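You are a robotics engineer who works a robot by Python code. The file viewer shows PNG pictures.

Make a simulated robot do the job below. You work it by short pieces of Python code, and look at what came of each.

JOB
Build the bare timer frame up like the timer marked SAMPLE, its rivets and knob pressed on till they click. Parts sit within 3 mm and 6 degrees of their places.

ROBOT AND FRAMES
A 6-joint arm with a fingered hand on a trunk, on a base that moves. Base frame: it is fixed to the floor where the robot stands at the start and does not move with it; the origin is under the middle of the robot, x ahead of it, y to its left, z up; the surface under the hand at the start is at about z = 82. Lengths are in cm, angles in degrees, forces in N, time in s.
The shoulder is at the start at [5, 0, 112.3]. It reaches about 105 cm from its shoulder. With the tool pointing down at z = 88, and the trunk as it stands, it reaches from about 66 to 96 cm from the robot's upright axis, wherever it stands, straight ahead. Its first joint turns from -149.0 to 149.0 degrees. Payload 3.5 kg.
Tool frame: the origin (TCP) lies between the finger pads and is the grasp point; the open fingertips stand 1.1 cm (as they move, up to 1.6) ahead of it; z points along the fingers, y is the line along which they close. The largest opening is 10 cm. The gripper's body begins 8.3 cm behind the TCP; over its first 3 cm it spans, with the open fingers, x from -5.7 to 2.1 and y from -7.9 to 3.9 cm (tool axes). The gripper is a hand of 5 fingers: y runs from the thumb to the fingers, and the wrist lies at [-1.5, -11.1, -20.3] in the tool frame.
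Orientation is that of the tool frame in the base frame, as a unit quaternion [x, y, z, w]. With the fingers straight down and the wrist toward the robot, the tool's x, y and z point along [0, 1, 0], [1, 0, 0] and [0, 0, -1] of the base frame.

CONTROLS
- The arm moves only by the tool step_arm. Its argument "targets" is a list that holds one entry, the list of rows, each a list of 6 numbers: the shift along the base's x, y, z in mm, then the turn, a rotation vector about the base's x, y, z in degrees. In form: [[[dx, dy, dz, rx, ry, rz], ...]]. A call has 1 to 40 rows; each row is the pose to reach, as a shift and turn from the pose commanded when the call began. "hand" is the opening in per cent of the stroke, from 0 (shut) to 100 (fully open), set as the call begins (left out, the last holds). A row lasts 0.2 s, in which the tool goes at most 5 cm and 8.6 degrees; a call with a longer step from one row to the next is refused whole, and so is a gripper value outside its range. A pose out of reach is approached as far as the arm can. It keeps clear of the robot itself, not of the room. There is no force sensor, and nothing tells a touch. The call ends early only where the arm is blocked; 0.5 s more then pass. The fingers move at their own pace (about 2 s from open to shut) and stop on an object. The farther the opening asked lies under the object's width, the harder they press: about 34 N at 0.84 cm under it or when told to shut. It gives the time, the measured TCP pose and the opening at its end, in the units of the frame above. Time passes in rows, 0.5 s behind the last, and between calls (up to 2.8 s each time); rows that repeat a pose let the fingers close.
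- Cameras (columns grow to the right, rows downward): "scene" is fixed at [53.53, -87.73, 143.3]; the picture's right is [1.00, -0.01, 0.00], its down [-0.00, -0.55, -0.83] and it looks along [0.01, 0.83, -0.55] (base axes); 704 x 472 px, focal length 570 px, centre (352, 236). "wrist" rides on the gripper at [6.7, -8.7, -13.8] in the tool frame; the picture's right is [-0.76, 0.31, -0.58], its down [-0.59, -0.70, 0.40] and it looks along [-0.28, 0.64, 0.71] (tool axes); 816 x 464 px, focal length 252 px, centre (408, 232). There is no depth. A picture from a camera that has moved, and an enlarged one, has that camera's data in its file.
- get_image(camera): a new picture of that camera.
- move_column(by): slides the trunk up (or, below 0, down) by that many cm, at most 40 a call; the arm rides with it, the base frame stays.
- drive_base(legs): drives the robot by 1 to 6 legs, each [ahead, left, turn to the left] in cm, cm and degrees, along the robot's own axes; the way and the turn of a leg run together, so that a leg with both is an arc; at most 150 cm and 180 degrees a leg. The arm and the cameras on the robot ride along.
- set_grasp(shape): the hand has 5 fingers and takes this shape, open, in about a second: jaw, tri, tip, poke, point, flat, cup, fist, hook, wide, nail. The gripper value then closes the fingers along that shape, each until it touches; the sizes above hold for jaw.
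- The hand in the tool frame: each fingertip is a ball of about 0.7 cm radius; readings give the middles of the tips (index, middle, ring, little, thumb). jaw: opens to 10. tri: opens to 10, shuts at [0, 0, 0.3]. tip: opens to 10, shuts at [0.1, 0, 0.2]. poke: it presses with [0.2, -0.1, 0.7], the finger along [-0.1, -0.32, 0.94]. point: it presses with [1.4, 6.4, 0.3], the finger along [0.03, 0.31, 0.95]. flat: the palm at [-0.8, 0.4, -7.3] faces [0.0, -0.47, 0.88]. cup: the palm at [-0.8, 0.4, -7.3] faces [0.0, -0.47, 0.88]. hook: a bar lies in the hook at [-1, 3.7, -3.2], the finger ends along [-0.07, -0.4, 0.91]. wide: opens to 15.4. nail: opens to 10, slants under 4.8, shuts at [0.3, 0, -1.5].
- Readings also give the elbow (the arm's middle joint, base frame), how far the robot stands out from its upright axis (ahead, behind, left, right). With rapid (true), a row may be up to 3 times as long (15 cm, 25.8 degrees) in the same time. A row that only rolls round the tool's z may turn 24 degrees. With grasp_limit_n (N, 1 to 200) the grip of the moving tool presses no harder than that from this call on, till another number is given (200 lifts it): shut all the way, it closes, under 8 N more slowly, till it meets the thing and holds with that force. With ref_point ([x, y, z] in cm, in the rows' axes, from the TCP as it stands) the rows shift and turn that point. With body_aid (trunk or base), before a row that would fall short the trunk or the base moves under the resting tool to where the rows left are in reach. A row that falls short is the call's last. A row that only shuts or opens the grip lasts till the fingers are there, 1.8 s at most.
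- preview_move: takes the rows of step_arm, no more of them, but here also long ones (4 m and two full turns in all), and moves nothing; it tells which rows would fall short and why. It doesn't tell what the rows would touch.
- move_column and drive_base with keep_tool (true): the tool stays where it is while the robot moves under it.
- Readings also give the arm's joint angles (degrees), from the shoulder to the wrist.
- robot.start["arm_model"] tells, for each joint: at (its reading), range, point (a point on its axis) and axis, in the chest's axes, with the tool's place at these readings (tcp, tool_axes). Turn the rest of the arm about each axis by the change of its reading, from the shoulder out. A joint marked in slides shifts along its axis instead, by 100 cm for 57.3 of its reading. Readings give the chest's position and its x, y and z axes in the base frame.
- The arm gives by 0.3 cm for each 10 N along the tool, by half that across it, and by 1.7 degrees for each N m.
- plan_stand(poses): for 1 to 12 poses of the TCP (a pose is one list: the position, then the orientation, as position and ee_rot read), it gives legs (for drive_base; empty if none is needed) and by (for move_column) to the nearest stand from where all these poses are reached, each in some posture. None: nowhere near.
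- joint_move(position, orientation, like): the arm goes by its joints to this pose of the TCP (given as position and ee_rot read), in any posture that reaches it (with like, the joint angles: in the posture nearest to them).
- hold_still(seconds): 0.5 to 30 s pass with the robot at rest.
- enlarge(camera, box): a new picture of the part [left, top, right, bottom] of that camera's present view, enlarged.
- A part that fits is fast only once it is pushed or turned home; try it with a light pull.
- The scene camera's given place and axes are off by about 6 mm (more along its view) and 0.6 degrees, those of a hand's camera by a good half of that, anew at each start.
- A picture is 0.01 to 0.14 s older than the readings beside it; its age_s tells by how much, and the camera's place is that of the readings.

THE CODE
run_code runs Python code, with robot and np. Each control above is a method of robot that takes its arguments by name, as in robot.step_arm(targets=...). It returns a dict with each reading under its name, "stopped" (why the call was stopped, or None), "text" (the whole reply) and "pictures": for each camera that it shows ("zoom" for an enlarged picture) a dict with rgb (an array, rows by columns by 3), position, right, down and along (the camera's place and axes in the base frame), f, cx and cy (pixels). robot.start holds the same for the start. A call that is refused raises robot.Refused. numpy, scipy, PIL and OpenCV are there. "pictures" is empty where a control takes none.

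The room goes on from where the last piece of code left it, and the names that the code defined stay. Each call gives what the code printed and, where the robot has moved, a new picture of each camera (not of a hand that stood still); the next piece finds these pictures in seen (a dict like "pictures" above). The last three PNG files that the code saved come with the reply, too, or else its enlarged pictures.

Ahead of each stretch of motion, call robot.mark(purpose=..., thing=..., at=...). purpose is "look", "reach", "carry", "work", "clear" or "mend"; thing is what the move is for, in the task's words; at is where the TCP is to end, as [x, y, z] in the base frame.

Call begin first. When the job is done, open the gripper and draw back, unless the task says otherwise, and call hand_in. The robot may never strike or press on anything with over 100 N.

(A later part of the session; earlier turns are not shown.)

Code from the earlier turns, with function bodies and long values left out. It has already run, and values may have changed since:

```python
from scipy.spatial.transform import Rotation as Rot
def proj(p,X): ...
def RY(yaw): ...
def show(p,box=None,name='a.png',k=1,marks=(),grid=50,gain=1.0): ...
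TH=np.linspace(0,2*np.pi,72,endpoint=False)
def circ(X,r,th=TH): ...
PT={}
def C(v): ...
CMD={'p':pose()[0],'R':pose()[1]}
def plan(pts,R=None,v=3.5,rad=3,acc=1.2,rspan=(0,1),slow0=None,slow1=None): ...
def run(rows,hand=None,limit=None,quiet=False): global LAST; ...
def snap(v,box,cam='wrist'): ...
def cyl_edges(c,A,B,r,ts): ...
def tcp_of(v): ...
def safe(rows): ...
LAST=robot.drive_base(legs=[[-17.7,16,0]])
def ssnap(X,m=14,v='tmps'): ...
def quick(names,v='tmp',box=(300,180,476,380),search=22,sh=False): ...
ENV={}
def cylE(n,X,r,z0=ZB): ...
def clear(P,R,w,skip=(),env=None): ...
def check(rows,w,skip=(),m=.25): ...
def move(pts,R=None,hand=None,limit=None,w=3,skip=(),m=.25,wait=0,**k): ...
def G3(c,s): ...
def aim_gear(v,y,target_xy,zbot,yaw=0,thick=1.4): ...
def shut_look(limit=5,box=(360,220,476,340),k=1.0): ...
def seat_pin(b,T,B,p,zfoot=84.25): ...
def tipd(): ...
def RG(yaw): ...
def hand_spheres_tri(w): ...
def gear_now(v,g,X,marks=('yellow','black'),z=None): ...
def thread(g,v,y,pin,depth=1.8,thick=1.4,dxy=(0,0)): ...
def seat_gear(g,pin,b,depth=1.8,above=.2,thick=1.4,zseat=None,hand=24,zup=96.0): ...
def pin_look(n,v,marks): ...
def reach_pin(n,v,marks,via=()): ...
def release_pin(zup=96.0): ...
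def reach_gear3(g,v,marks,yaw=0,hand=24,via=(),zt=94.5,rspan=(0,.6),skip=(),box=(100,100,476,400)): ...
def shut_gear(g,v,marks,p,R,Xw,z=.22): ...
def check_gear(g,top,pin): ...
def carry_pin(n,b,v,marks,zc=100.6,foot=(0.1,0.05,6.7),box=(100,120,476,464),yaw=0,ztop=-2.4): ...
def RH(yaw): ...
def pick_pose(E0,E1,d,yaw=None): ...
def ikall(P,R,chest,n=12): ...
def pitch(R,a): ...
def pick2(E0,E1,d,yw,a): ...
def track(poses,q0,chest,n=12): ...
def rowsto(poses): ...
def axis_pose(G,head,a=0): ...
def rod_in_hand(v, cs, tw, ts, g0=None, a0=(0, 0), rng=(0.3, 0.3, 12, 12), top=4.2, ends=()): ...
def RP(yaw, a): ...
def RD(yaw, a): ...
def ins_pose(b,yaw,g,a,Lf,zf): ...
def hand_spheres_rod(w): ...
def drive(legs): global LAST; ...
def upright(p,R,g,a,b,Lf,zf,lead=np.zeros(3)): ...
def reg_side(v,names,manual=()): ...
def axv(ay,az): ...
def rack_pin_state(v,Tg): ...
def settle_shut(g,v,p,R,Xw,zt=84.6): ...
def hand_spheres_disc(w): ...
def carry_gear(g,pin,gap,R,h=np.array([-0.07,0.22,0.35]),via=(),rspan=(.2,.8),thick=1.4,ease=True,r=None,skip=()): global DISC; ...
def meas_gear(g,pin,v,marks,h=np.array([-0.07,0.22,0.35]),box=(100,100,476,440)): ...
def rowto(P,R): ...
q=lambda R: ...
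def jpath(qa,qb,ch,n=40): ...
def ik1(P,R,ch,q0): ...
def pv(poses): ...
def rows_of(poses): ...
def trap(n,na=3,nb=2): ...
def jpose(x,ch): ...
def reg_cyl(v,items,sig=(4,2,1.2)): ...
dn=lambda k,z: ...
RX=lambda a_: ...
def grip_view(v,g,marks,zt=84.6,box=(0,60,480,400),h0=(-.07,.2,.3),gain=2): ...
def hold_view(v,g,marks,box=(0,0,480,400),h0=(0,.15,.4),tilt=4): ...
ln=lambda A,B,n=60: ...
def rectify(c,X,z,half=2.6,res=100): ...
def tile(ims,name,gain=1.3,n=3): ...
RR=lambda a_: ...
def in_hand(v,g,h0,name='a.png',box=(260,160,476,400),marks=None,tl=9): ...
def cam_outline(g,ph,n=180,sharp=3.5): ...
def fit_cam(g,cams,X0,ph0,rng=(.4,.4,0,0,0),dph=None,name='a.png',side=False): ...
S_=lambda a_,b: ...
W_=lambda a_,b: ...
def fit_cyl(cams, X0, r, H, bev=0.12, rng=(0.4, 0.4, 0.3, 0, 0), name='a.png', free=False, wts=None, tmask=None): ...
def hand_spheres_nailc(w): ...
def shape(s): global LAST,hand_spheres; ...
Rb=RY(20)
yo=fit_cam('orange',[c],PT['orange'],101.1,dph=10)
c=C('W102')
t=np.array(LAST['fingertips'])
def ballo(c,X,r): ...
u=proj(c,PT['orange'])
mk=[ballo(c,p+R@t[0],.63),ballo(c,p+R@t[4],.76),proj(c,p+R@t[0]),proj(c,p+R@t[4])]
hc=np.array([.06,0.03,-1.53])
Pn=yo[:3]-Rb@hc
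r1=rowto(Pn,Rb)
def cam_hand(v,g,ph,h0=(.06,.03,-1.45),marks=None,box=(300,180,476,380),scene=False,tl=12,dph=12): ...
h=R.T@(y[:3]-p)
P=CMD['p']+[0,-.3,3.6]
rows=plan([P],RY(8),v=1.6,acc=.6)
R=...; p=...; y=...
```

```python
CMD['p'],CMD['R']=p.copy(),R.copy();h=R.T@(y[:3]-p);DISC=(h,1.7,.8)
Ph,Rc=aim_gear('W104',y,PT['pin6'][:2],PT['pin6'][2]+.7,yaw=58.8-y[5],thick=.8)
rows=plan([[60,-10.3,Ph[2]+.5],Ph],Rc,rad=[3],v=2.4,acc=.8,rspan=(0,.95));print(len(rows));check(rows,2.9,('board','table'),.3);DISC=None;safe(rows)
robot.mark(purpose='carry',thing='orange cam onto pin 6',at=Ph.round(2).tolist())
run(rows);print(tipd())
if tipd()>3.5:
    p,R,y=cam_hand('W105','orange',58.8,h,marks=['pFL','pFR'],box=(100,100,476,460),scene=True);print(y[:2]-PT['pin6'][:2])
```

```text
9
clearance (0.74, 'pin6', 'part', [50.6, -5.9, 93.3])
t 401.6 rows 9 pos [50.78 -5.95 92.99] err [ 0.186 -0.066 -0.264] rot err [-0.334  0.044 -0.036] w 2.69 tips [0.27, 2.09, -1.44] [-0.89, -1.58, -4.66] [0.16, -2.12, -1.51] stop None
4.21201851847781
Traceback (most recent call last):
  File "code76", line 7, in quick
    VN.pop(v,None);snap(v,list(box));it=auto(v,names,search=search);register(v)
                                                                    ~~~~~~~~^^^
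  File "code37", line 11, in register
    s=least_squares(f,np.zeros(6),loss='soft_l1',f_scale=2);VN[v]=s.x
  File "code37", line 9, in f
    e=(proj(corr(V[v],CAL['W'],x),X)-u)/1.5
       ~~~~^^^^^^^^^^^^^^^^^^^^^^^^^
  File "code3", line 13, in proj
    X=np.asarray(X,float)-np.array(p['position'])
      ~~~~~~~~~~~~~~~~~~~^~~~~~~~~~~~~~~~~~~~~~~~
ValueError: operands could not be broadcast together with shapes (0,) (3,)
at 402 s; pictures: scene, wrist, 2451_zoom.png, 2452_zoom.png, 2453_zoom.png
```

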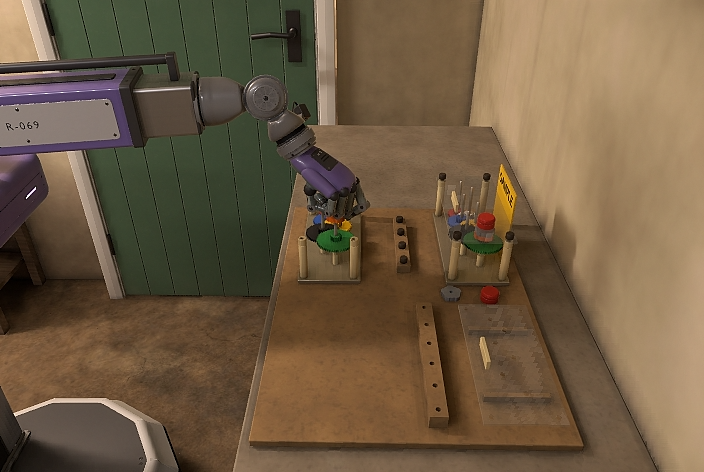

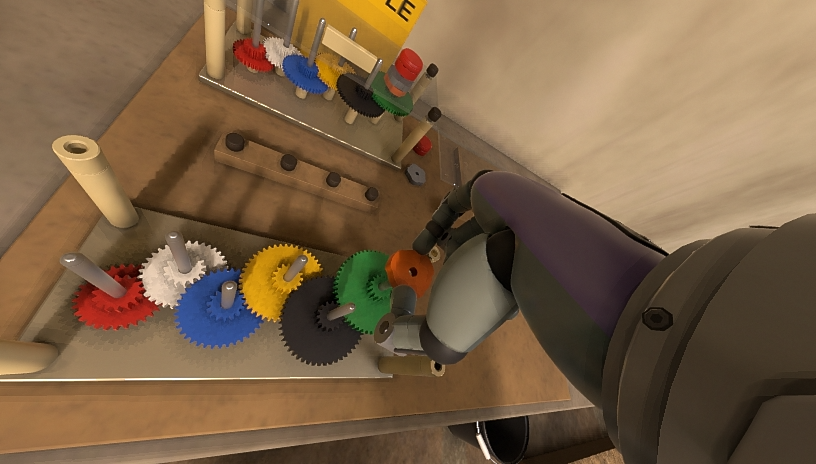

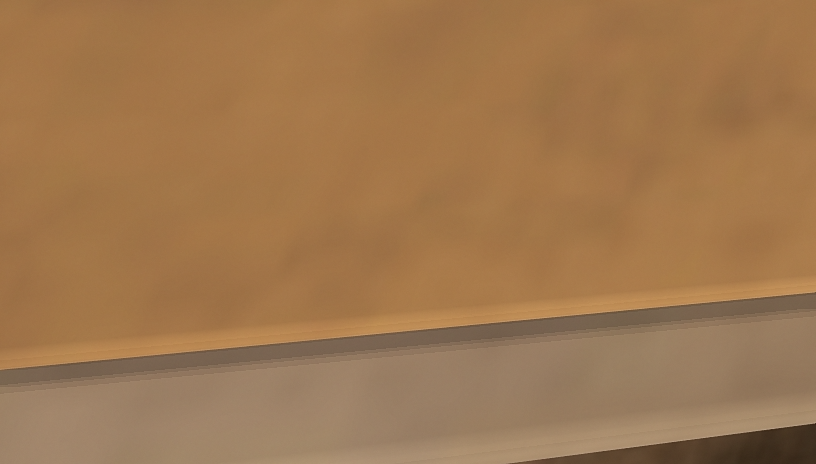

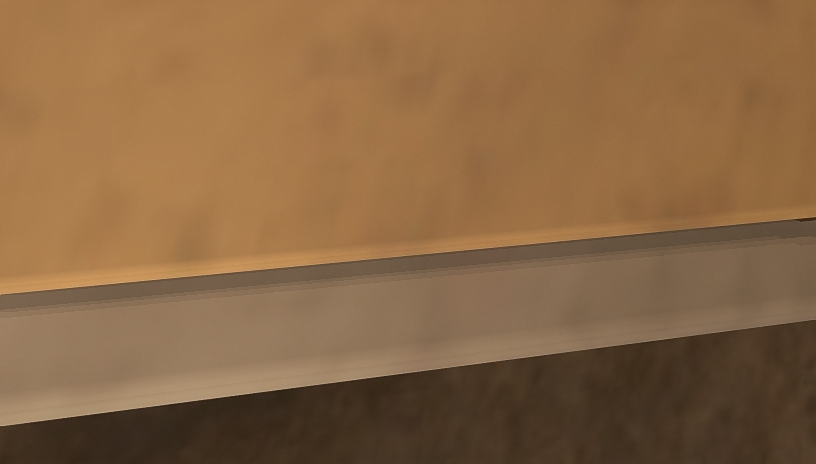

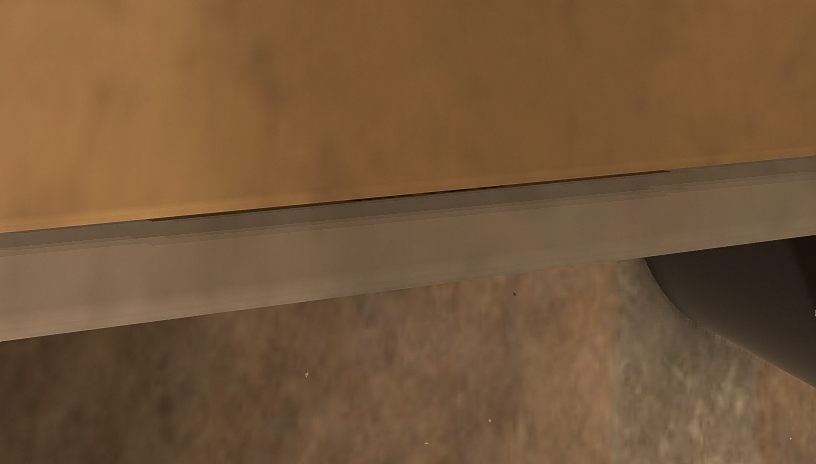

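```python
p,R,y=cam_hand('W105','orange',58.8,h,marks=['pFR','pNL','grey'],box=(40,100,476,400),scene=True);print(y[:2]-PT['pin6'][:2])
c=C('W105');mk=[]
for k in('pin3','pin4','pin5'): mk+=list(cyl_edges(c,PT[k],dn(k,89.5),.3,np.linspace(.08,.97,25)))+[proj(c,circ(PT[k],.13))]
u=proj(c,PT['pin4']);show(c,[u[0]-520,u[1]-150,u[0]+450,u[1]+450],'c.png',k=1.4,gain=1.2,marks=mk,grid=0)
cs=C('S105');u=proj(cs,PT['pin6']);show(cs,[u[0]-80,u[1]-70,u[0]+80,u[1]+100],'b.png',k=4,gain=1.5,marks=[u]+list(cyl_edges(cs,PT['pin6'],PT['b6'],.3,np.linspace(.03,.67,30))),grid=0)
```

```text
W105 VN [-0.045 -0.02   0.064 -0.028 -0.046 -0.088] res {'pFR': 0.6, 'pNL': 0.2, 'grey': 1.0} tcp [50.735 -5.853 93.113] tcp-cmd [ 0.141  0.031 -0.141] rot [-0.222  0.104 -0.111]
orange top [50.795 -6.007 94.234] tilt [-4.391 -3.791] phase 60.9
in tool [-0.098  0.08  -1.126] normal in tool (deg) [-3.46  7.08]
[ 0.113 -0.063]
at 402 s; pictures: a.png, c.png, b.png
```

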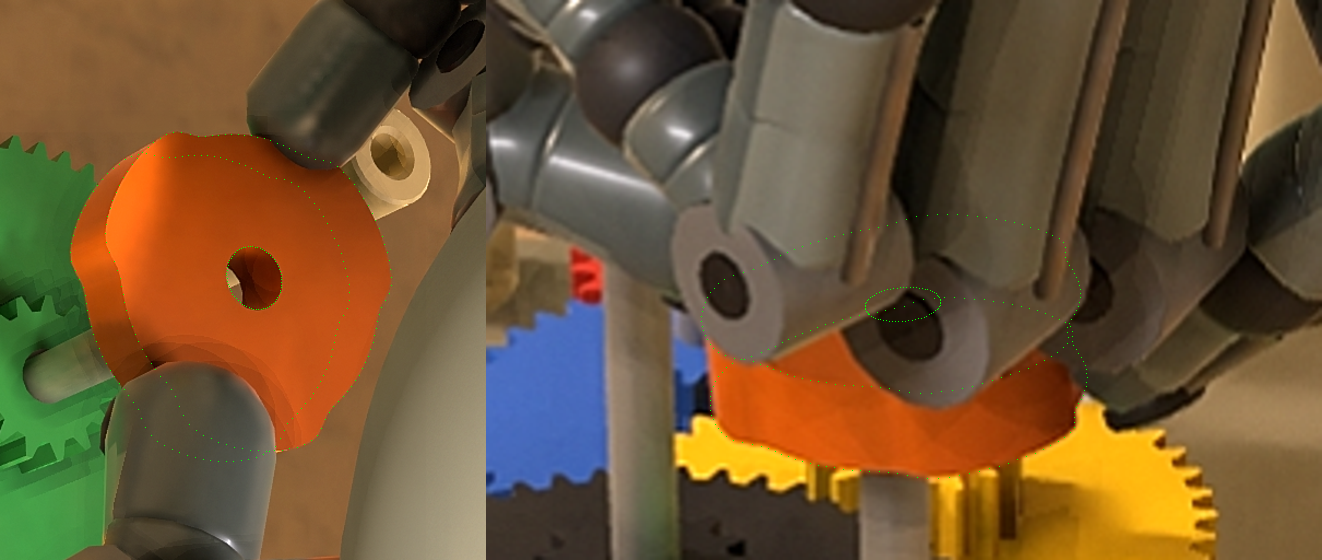

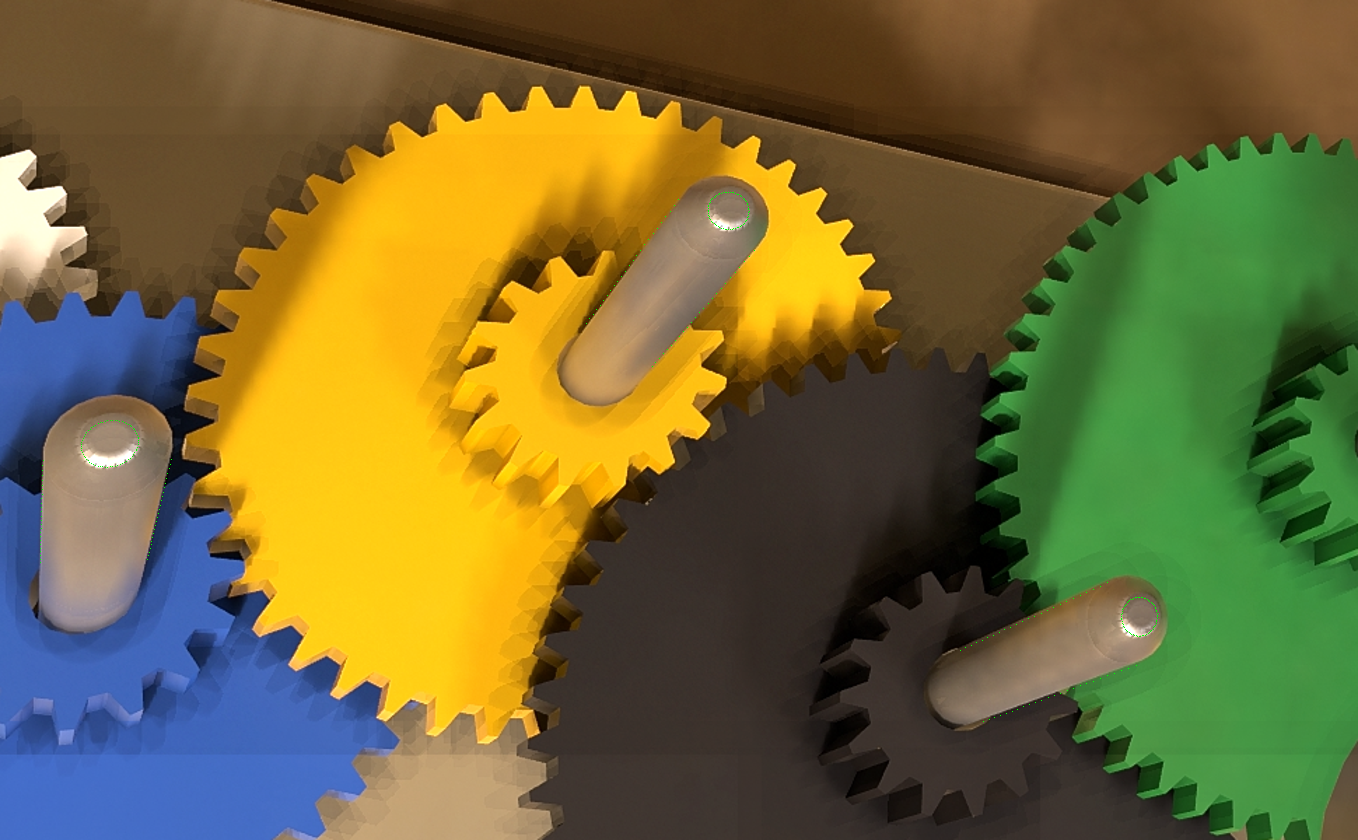

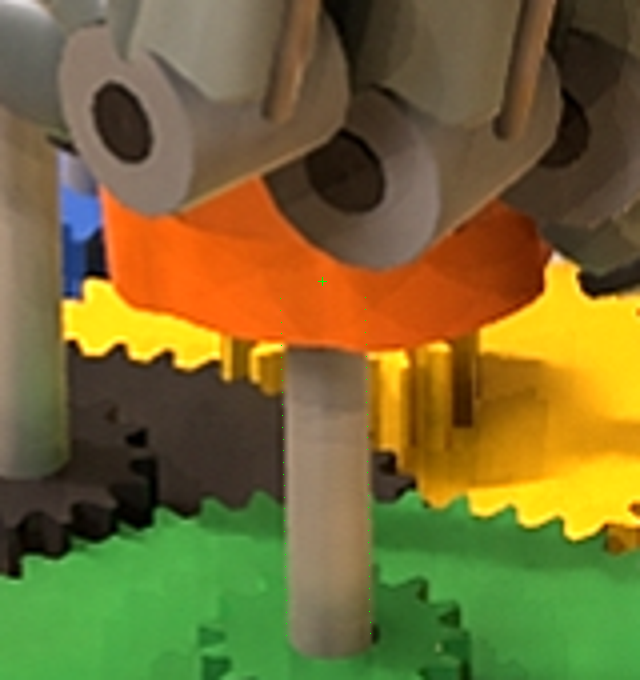

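```python
CMD['p'],CMD['R']=p.copy(),R.copy();t=PT['pin6']
P1,Rn=aim_gear('W105',y,t[:2],t[2]+.2,yaw=58.8-y[5],thick=.8)
for zb in(90.4,90.7,91.0,91.3):
    P2,_=aim_gear('W105',y,t[:2],zb,yaw=58.8-y[5],thick=.8);cl=min(clear(P2,Rn,w,('pin6','green')) for w in(2.8,3.9));print(zb,cl)
    if cl[0]>.35: break
r1=rowto(P1,Rn);r2=rowto(P2,Rn);d=r2-r1;L=abs(d[2])
rows=np.array([r1*.7,r1]+[r1+d*min(s/L,1) for s in(4,10,18,26) if s<L+6]);rows[-1]=r2;print(rows.round(1));safe(rows)
robot.mark(purpose='carry',thing='orange cam onto pin 6',at=P2.round(2).tolist())
run(rows);print(tipd())
cs=ssnap([PT['pin6']+[4,0,2],PT['b6']-[4,2,0]],m=8);show(cs,None,'b.png',k=3,gain=1.4,marks=[proj(cs,PT['pin6'])])
```

```text
90.4 (0.52, 'pNR', 'middle')
[[ -1.2   1.1  -1.    3.1   2.6  -1.5]
 [ -1.8   1.5  -1.4   4.5   3.7  -2.1]
 [ -1.8   1.5  -5.4   4.5   3.7  -2.1]
 [ -1.8   1.5 -11.4   4.5   3.7  -2.1]
 [ -1.8   1.5 -19.4   4.5   3.7  -2.1]
 [ -1.8   1.5 -30.1   4.5   3.7  -2.1]]
t 403.2 rows 6 pos [50.56 -5.7  90.14] err [0.003 0.001 0.04 ] rot err [-0.044  0.21  -0.011] w 2.69 tips [0.27, 2.09, -1.44] [-0.89, -1.58, -4.66] [0.16, -2.12, -1.51] stop None
4.21201851847781
at 403 s; pictures: scene, wrist, b.png
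```

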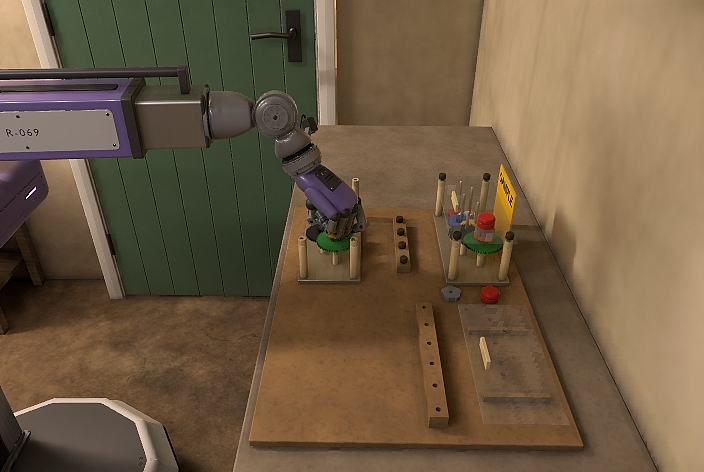

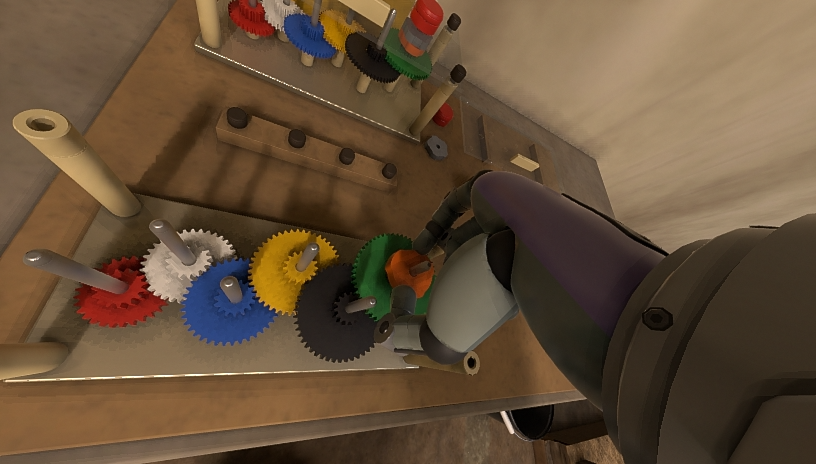

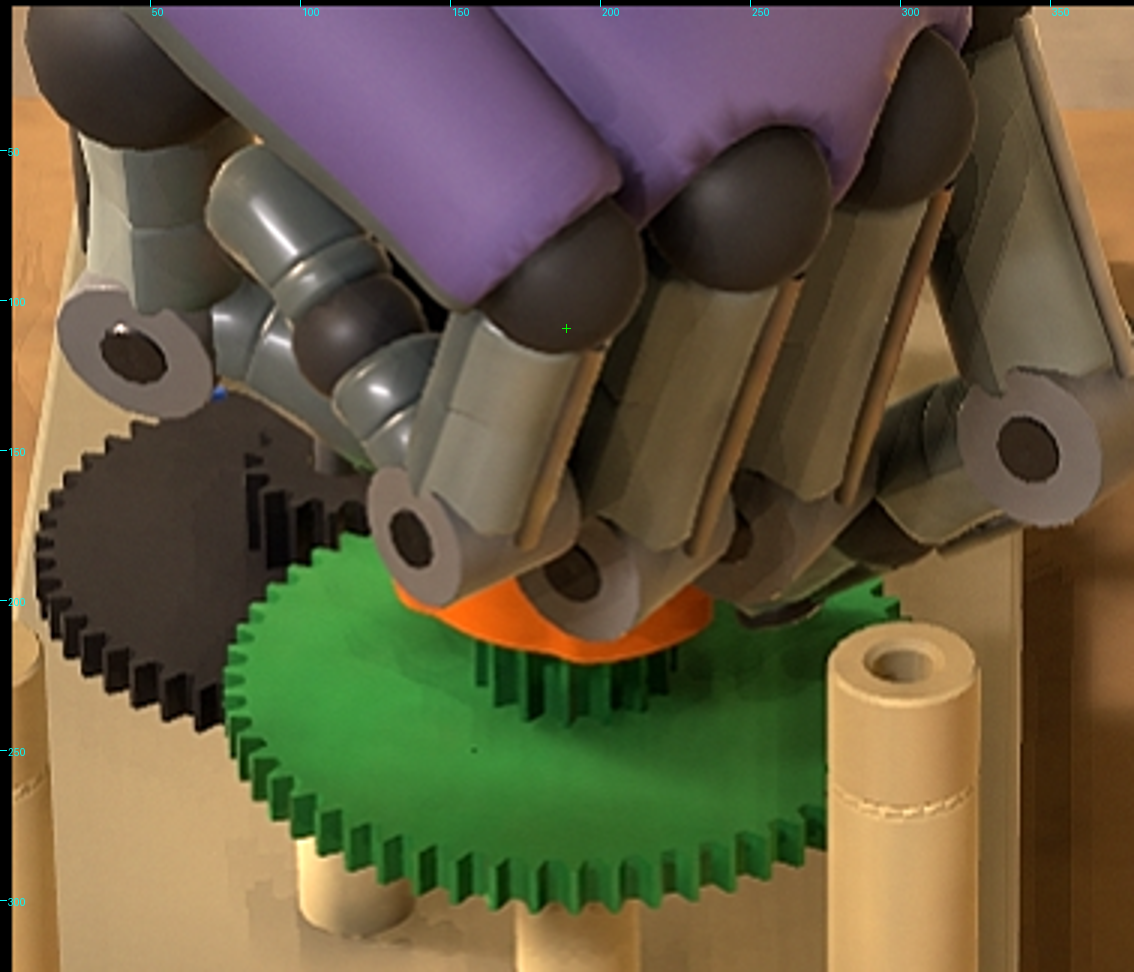

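```python
def RYr(yaw,roll,pit=0): return RY(yaw)@Rot.from_euler('y',roll,degrees=True).as_matrix()@RX(pit)
hc=np.array([.06,0.03,-1.53]);res=[]
for yaw in range(8,26,2):
    for roll in(0,2,4):
        R_=RYr(yaw,roll);res.append((clear(PT['grey']-R_@hc,R_,4.1,('grey','board','table')),yaw,roll,round((R_@[0,0,-1])[1],3)))
res.sort(key=lambda r:-r[0][0]);print(res[:6])
_,yaw,roll,_=res[0];Rb=RYr(yaw,roll);Pp=PT['grey']-Rb@hc;Ph=Pp+[0,0,.9]
top=np.r_[PT['b6'][:2],90.82];PT['orange']=top
rows=plan([np.r_[CMD['p'][:2],94.6],[60,-11.5,94.6],np.r_[Pp[0],Pp[1]-.5,93],np.r_[Pp[0],Pp[1]-.2,87],Ph],Rb,rad=[2,3,3,1],slow0=(1.5,.9),slow1=(2.5,.8),rspan=(.15,.7),v=3)
check(rows,4.1,('pin6','green','grey','board','table'),.3);rows=np.vstack([np.zeros((2,6)),rows]);safe(rows);print(len(rows))
```

```text
[((0.6, 'sampletop', 'palm'), 12, 4, np.float64(-0.068)), ((0.56, 'sampletop', 'palm'), 14, 4, np.float64(-0.068)), ((0.5, 'sample', 'index'), 16, 4, np.float64(-0.067)), ((0.47, 'knob', 'index'), 10, 4, np.float64(-0.069)), ((0.41, 'sampletop', 'palm'), 10, 2, np.float64(-0.034)), ((0.39, 'sample', 'index'), 18, 4, np.float64(-0.066))]
clearance (0.06, 'sampletop', 'index', [70.0, -14.1, 84.4])
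Traceback (most recent call last):
  File "code246", line 10, in <module>
    check(rows,4.1,('pin6','green','grey','board','table'),.3);rows=np.vstack([np.zeros((2,6)),rows]);safe(rows);print(len(rows))
    ~~~~~^^^^^^^^^^^^^^^^^^^^^^^^^^^^^^^^^^^^^^^^^^^^^^^^^^^^^
  File "code80", line 9, in check
    if worst[0]<m: raise RuntimeError('too near')
                   ^^^^^^^^^^^^^^^^^^^^^^^^^^^^^^
RuntimeError: too near
at 403 s; pictures: none, as the robot has not moved
```

```python
Rb=RYr(13,5);Pp=PT['grey']-Rb@hc;Ph=Pp+[0,-.3,1.0];print(clear(Pp,Rb,4.1,('grey','board','table')))
rows=plan([np.r_[CMD['p'][:2],94.6],[60,-12,94.6],Pp+[0,-1.6,10.5],Pp+[0,-1.1,2.6],Ph],Rb,rad=[2,3,3,1],slow0=(1.5,.9),slow1=(2.5,.8),rspan=(.15,.7),v=3)
check(rows,4.1,('pin6','green','grey','board','table'),.4);rows=np.vstack([np.zeros((2,6)),rows]);safe(rows);print(len(rows))
robot.mark(purpose='reach',thing='grey cam',at=Pp.round(2).tolist())
run(rows,hand=41);cylE('orange',PT['orange'],1.7,90.02)
v='W106';snap(v,[250,150,480,420]);p,R=tcp_of(v);c=C(v)
yg=fit_cam('grey',[c],PT['grey'],90.2,dph=10);print(R.T@(yg[:3]-p),LAST['fingertips'])
cs=ssnap([PT['grey']+[8,2,10],PT['grey']-[6,3,1.5]],m=8,v='S106');show(cs,None,'b.png',k=1.8,gain=1.5)
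cs=ssnap([PT['orange']+[4,2,3],PT['orange']-[4,2,3]],m=8);yo=fit_cam('orange',[cs],PT['orange'],59,rng=(.2,0,.4,0,0),name='c.png')
```

```text
(0.69, 'sample', 'index')
clearance (0.52, 'pNR', 'middle', [50.6, -5.7, 90.1])
20
t 408.4 rows 20 pos [ 70.02 -14.39  83.31] err [ 0.052 -0.044 -0.161] rot err [0.122 0.175 0.099] w 4.04 tips [0.14, 2.77, -1.47] [-0.89, -1.19, -3.33] [0.11, -2.76, -1.38] stop None
grey top [ 69.954 -14.115  84.   ] tilt [-0.  0.] phase 90.0
[ 0.263  0.148 -0.532] [[0.14, 2.77, -1.47], [-0.89, -1.19, -3.33], [-2.37, -1.79, -4.06], [-3.29, -1.62, -4.93], [0.11, -2.76, -1.38]]
orange top [50.631 -5.944 90.857] tilt [0. 0.] phase 59.8
at 408 s; pictures: scene, wrist, a.png, b.png, c.png
```

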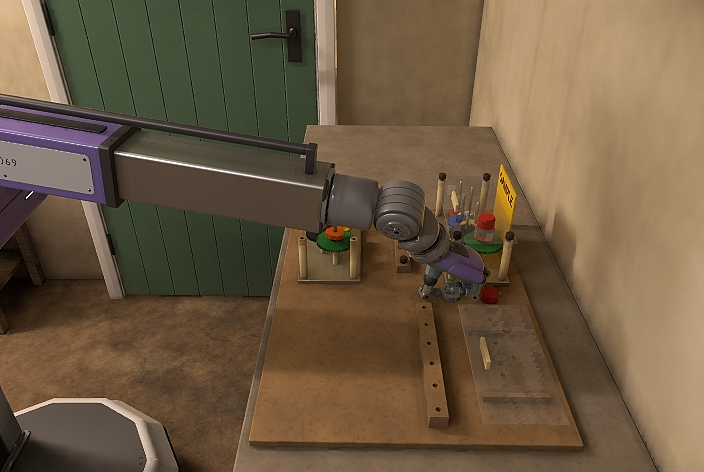

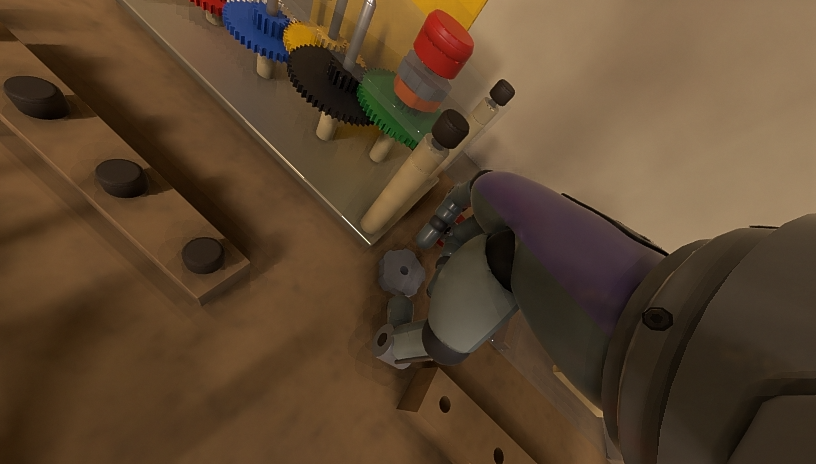

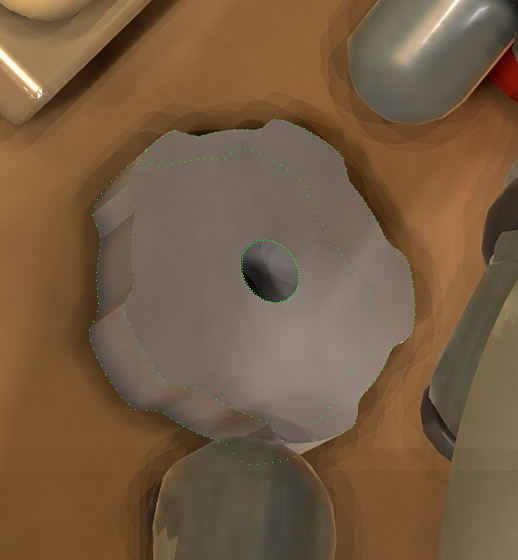

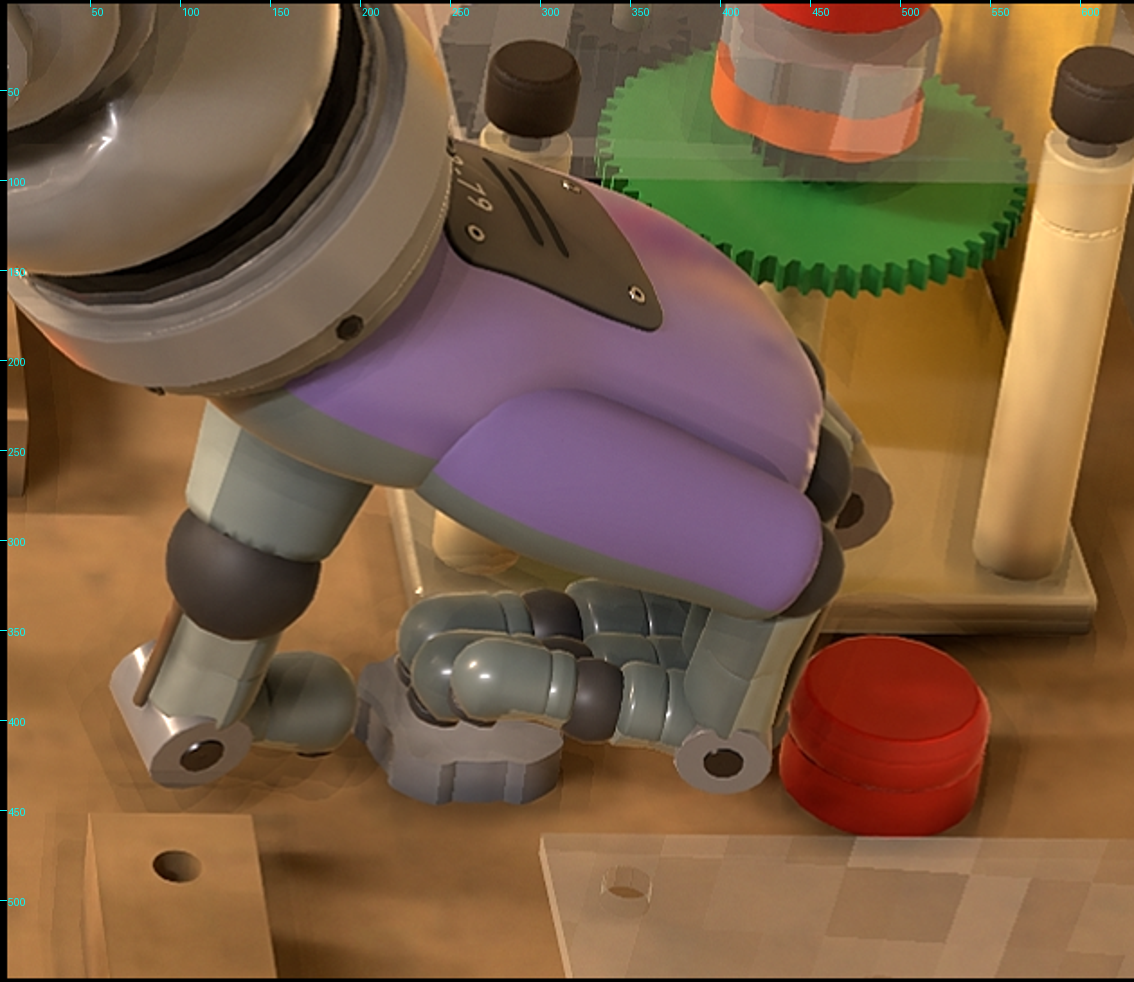

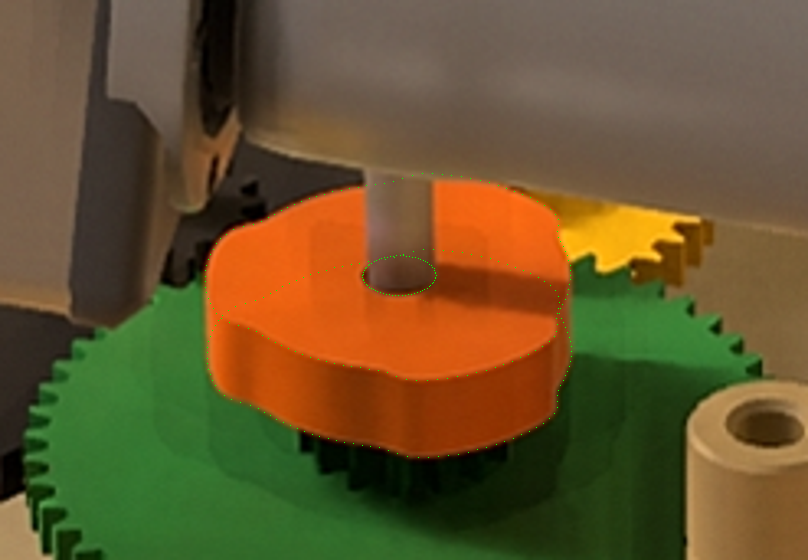

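```python
CMD['p'],CMD['R']=p.copy(),R.copy();hc=np.array([.02,0.03,-1.56])
Pn=yg[:3]-Rb@hc;r1=rowto(Pn,Rb);print(r1)
rows=np.array([np.r_[r1[:2],r1[2]*.55,r1[3:]],r1]);check(rows,4.1,('grey','board','table'),.3);safe(rows)
robot.mark(purpose='reach',thing='grey cam',at=Pn.round(2).tolist())
run(rows);run(np.zeros((4,6)),hand=0,limit=5);print(tipd())
assert 3.8<tipd()<4.8
ENV.pop('grey',None);h=np.array([0,.05,-1.33]);DISC=(h,1.7,.8);P=np.array([61.0,-14.0,85.6])
rows=plan([CMD['p']+[0,0,1.4],[68.5,-14.5,85.0],P],RYr(4,5),rad=[.7,2],v=2.2,acc=.7,slow0=(1.2,.7),rspan=(.3,1));print(len(rows));check(rows,2.9,('board','table'),.3);DISC=None
rows=np.vstack([[0,0,1.5,0,0,0],rows[rows[:,2]>2]]);safe(rows)
robot.mark(purpose='carry',thing='grey cam onto pin 6',at=P.round(2).tolist())
run(rows);print(tipd())
if tipd()>3.5: p,R,y=cam_hand('W107','grey',81,h)
```

```text
[  0.447   3.478 -10.031  -0.203  -0.404  -0.005]
clearance (0.56, 'sampletop', 'palm', [69.9, -14.0, 82.9])
t 409.1 rows 2 pos [ 69.97 -14.12  82.55] err [ 0.071 -0.112  0.106] rot err [-0.238 -0.27  -0.006] w 4.07 tips [0.14, 2.77, -1.47] [-0.89, -1.19, -3.33] [0.07, -2.68, -1.43] stop None
t 410.5 rows 4 pos [ 70.04 -14.15  82.36] err [ 0.141 -0.142 -0.084] rot err [-0.22  -0.431 -0.013] w 2.91 tips [0.29, 2.07, -1.48] [-0.82, -1.36, -3.72] [0.26, -2.29, -1.46] stop None
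4.360149080020085
9
clearance (0.21, 'sampletop', 'index', [69.4, -14.2, 84.3])
Traceback (most recent call last):
  File "code248", line 8, in <module>
    rows=plan([CMD['p']+[0,0,1.4],[68.5,-14.5,85.0],P],RYr(4,5),rad=[.7,2],v=2.2,acc=.7,slow0=(1.2,.7),rspan=(.3,1));print(len(rows));check(rows,2.9,('board','table'),.3);DISC=None
                                                                                                                                      ~~~~~^^^^^^^^^^^^^^^^^^^^^^^^^^^^^^^
  File "code80", line 9, in check
    if worst[0]<m: raise RuntimeError('too near')
                   ^^^^^^^^^^^^^^^^^^^^^^^^^^^^^^
RuntimeError: too near
at 410 s; pictures: scene, wrist
```

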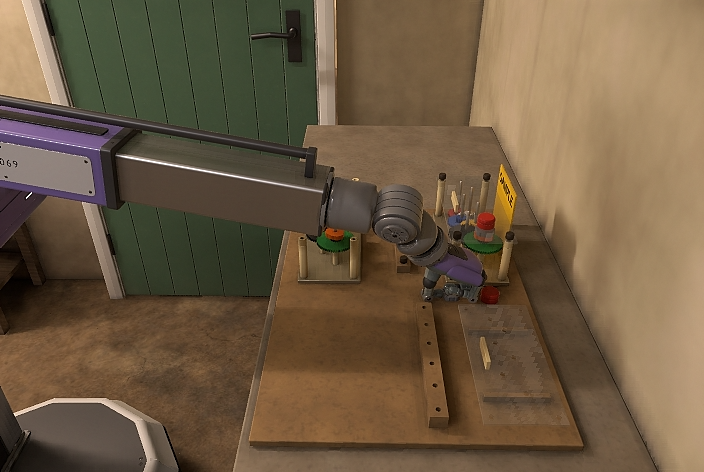

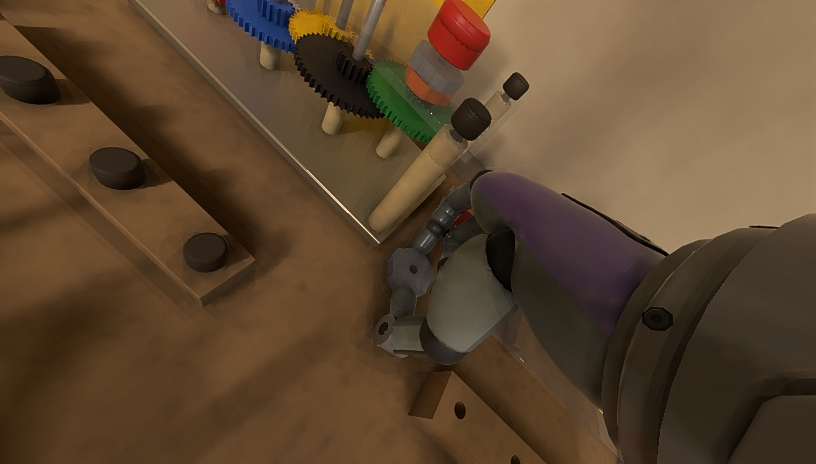

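```python
DISC=(h,1.7,.8);P=np.array([61.0,-14.6,85.0])
rows=plan([CMD['p']+[0,-.1,.8],[69.3,-15.0,84.3],[66,-15,84.8],P],RYr(4,5),rad=[.4,1,2],v=2.2,acc=.7,slow0=(1.2,.7),rspan=(.3,1));print(len(rows));check(rows,2.9,('board','table'),.35);DISC=None
rows=np.vstack([[0,0,1.5,0,0,0],rows[rows[:,2]>2]]);safe(rows)
robot.mark(purpose='carry',thing='grey cam onto pin 6',at=P.round(2).tolist())
run(rows);print(tipd())
if tipd()>3.5: p,R,y=cam_hand('W107','grey',81,h)
```

```text
8
clearance (0.63, 'sampletop', 'palm', [69.9, -14.1, 83.0])
t 412.7 rows 9 pos [ 61.19 -14.59  84.9 ] err [ 0.19  0.01 -0.1 ] rot err [-0.295 -0.025  0.056] w 2.78 tips [0.27, 2.12, -1.35] [-0.81, -1.56, -4.61] [0.15, -2.19, -1.56] stop None
4.3167812082615455
grey top [ 61.171 -14.685  86.329] tilt [ 0.456 -1.096] phase 79.5
in tool [ 0.075  0.059 -1.376] normal in tool (deg) [-4.3   1.22]
at 413 s; pictures: scene, wrist, b.png, a.png
```

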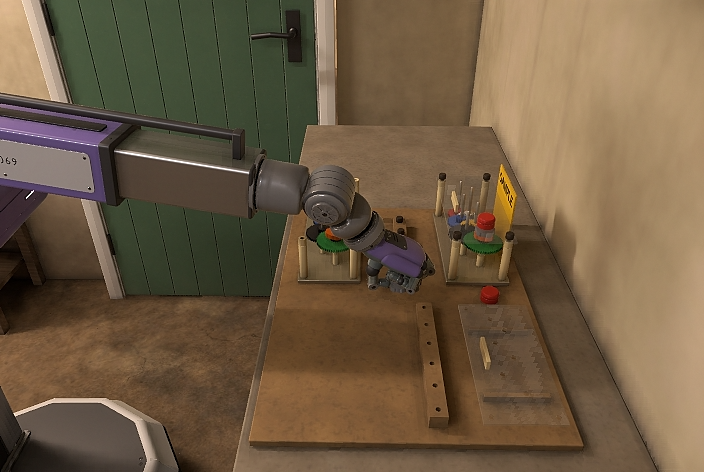

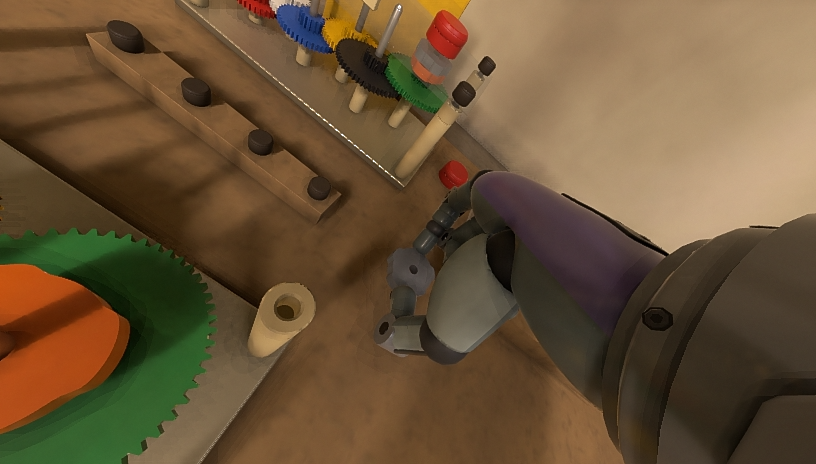

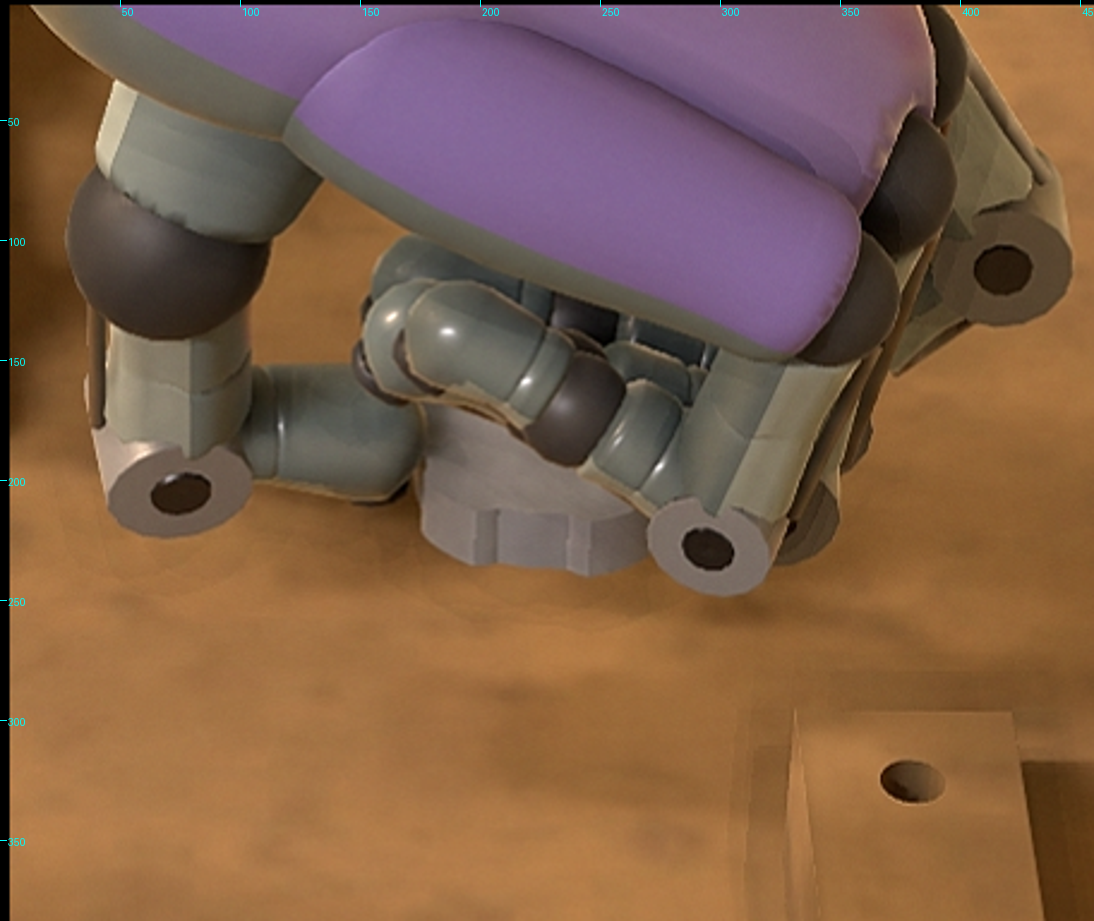

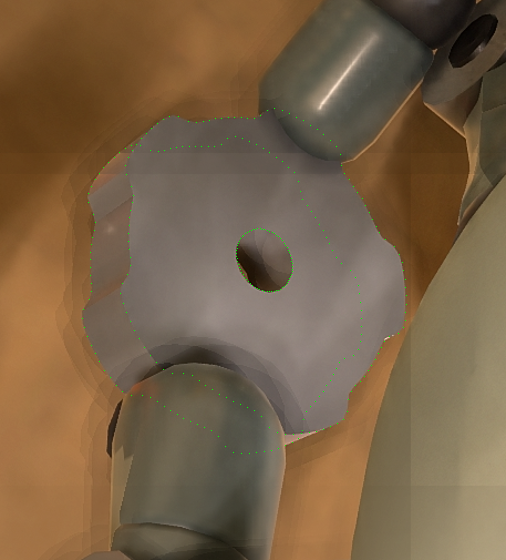

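```python
CMD['p'],CMD['R']=p.copy(),R.copy();h=R.T@(y[:3]-p);DISC=(h,1.7,.8)
Ph,Rc=aim_gear('W107',y,PT['pin6'][:2],PT['pin6'][2]+.8,yaw=70.4-y[5],thick=.8)
rows=plan([[59.5,-12.8,Ph[2]+.5],Ph],Rc,rad=[3.5],v=2.2,acc=.7,rspan=(0,.95));print(len(rows));check(rows,2.9,('board','table'),.3);DISC=None;safe(rows)
robot.mark(purpose='carry',thing='grey cam onto pin 6',at=Ph.round(2).tolist())
run(rows);print(tipd())
if tipd()>3.5:
    p,R,y=cam_hand('W108','grey',70.4,h,marks=['pFR','pNL','pFL'],box=(0,40,476,440),scene=True);print(y[:2]-PT['pin6'][:2])
    cs=C('S108');u=proj(cs,PT['pin6']);show(cs,[u[0]-80,u[1]-70,u[0]+80,u[1]+100],'b.png',k=4,gain=1.5,marks=[u]+list(cyl_edges(cs,PT['pin6'],PT['b6'],.3,np.linspace(.03,.5,30))),grid=0)
```

```text
12
clearance (0.8, 'pin6', 'part', [50.6, -5.9, 93.3])
t 415.5 rows 12 pos [50.62 -5.92 93.35] err [ 0.023 -0.012  0.057] rot err [ 0.244 -0.634 -0.002] w 2.78 tips [0.27, 2.12, -1.35] [-0.81, -1.56, -4.61] [0.15, -2.19, -1.56] stop None
4.3167812082615455
W108 VN [ 0.026 -0.025  0.065 -0.08   0.004 -0.092] res {'pFR': 2.1, 'pNL': 1.0, 'pFL': 1.9} tcp [50.573 -5.824 93.317] tcp-cmd [-0.023  0.084  0.024] rot [ 0.103 -0.503  0.083]
grey top [50.627 -5.849 94.719] tilt [ 0.236 -0.612] phase 70.4
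in tool [ 0.089  0.038 -1.4  ] normal in tool (deg) [-4.16  1.32]
[-0.055  0.095]
at 416 s; pictures: scene, wrist, a.png, b.png
```

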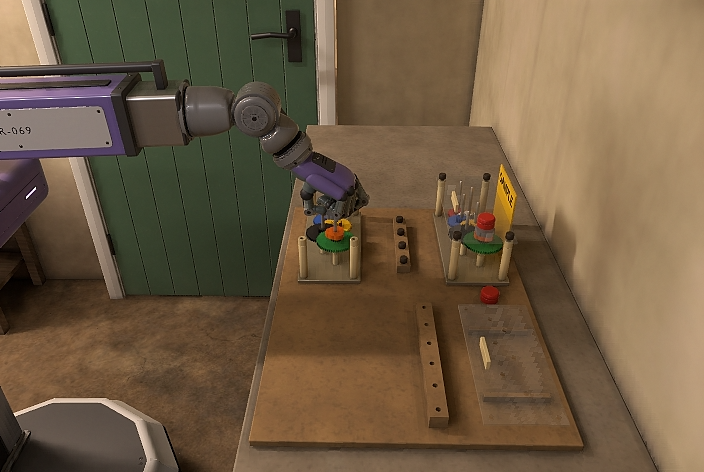

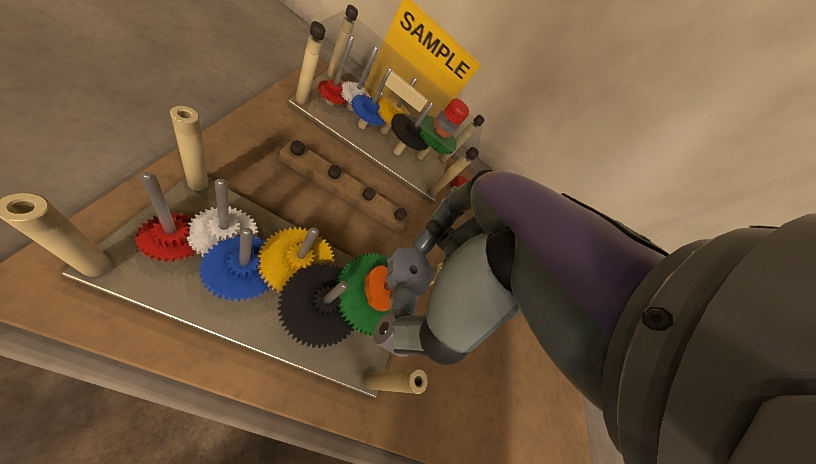

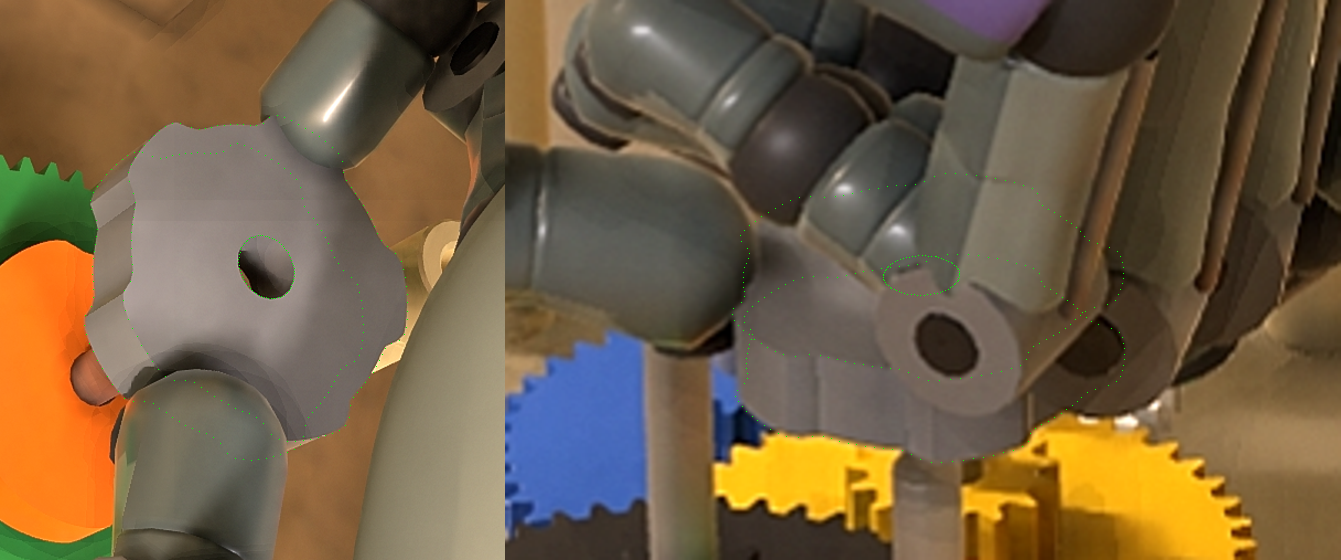

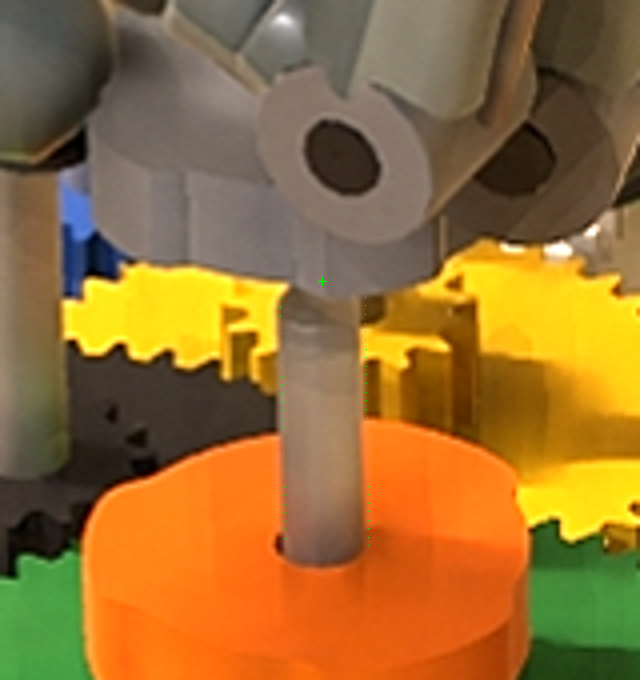

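```python
CMD['p'],CMD['R']=p.copy(),R.copy();t=PT['pin6']+[-.03,0,0]
P1,Rn=aim_gear('W108',y,t[:2],t[2]+.3,thick=.8);P2,_=aim_gear('W108',y,t[:2],91.05,thick=.8)
robot.mark(purpose='carry',thing='grey cam onto pin 6',at=P2.round(2).tolist())
L1=np.linalg.norm(P1-p);move([P1,P2],Rn,rad=[.3],v=.55,w=2.9,skip=('pin6','orange'),rspan=(0,L1/(L1+2.3)),m=.3)
print(tipd());cs=ssnap([PT['pin6']+[4,0,2],PT['b6']-[4,2,0]],m=8);show(cs,None,'b.png',k=3,gain=1.4,marks=[proj(cs,PT['pin6'])])
```

```text
clearance (1.08, 'pNR', 'ring', [50.6, -5.9, 90.4])
t 417.2 rows 6 pos [50.53 -5.92 90.46] err [-0.053  0.005  0.012] rot err [0.256 0.23  0.038] w 2.78 tips [0.27, 2.12, -1.35] [-0.81, -1.56, -4.61] [0.15, -2.19, -1.56] stop None
4.3167812082615455
at 417 s; pictures: scene, wrist, b.png
```

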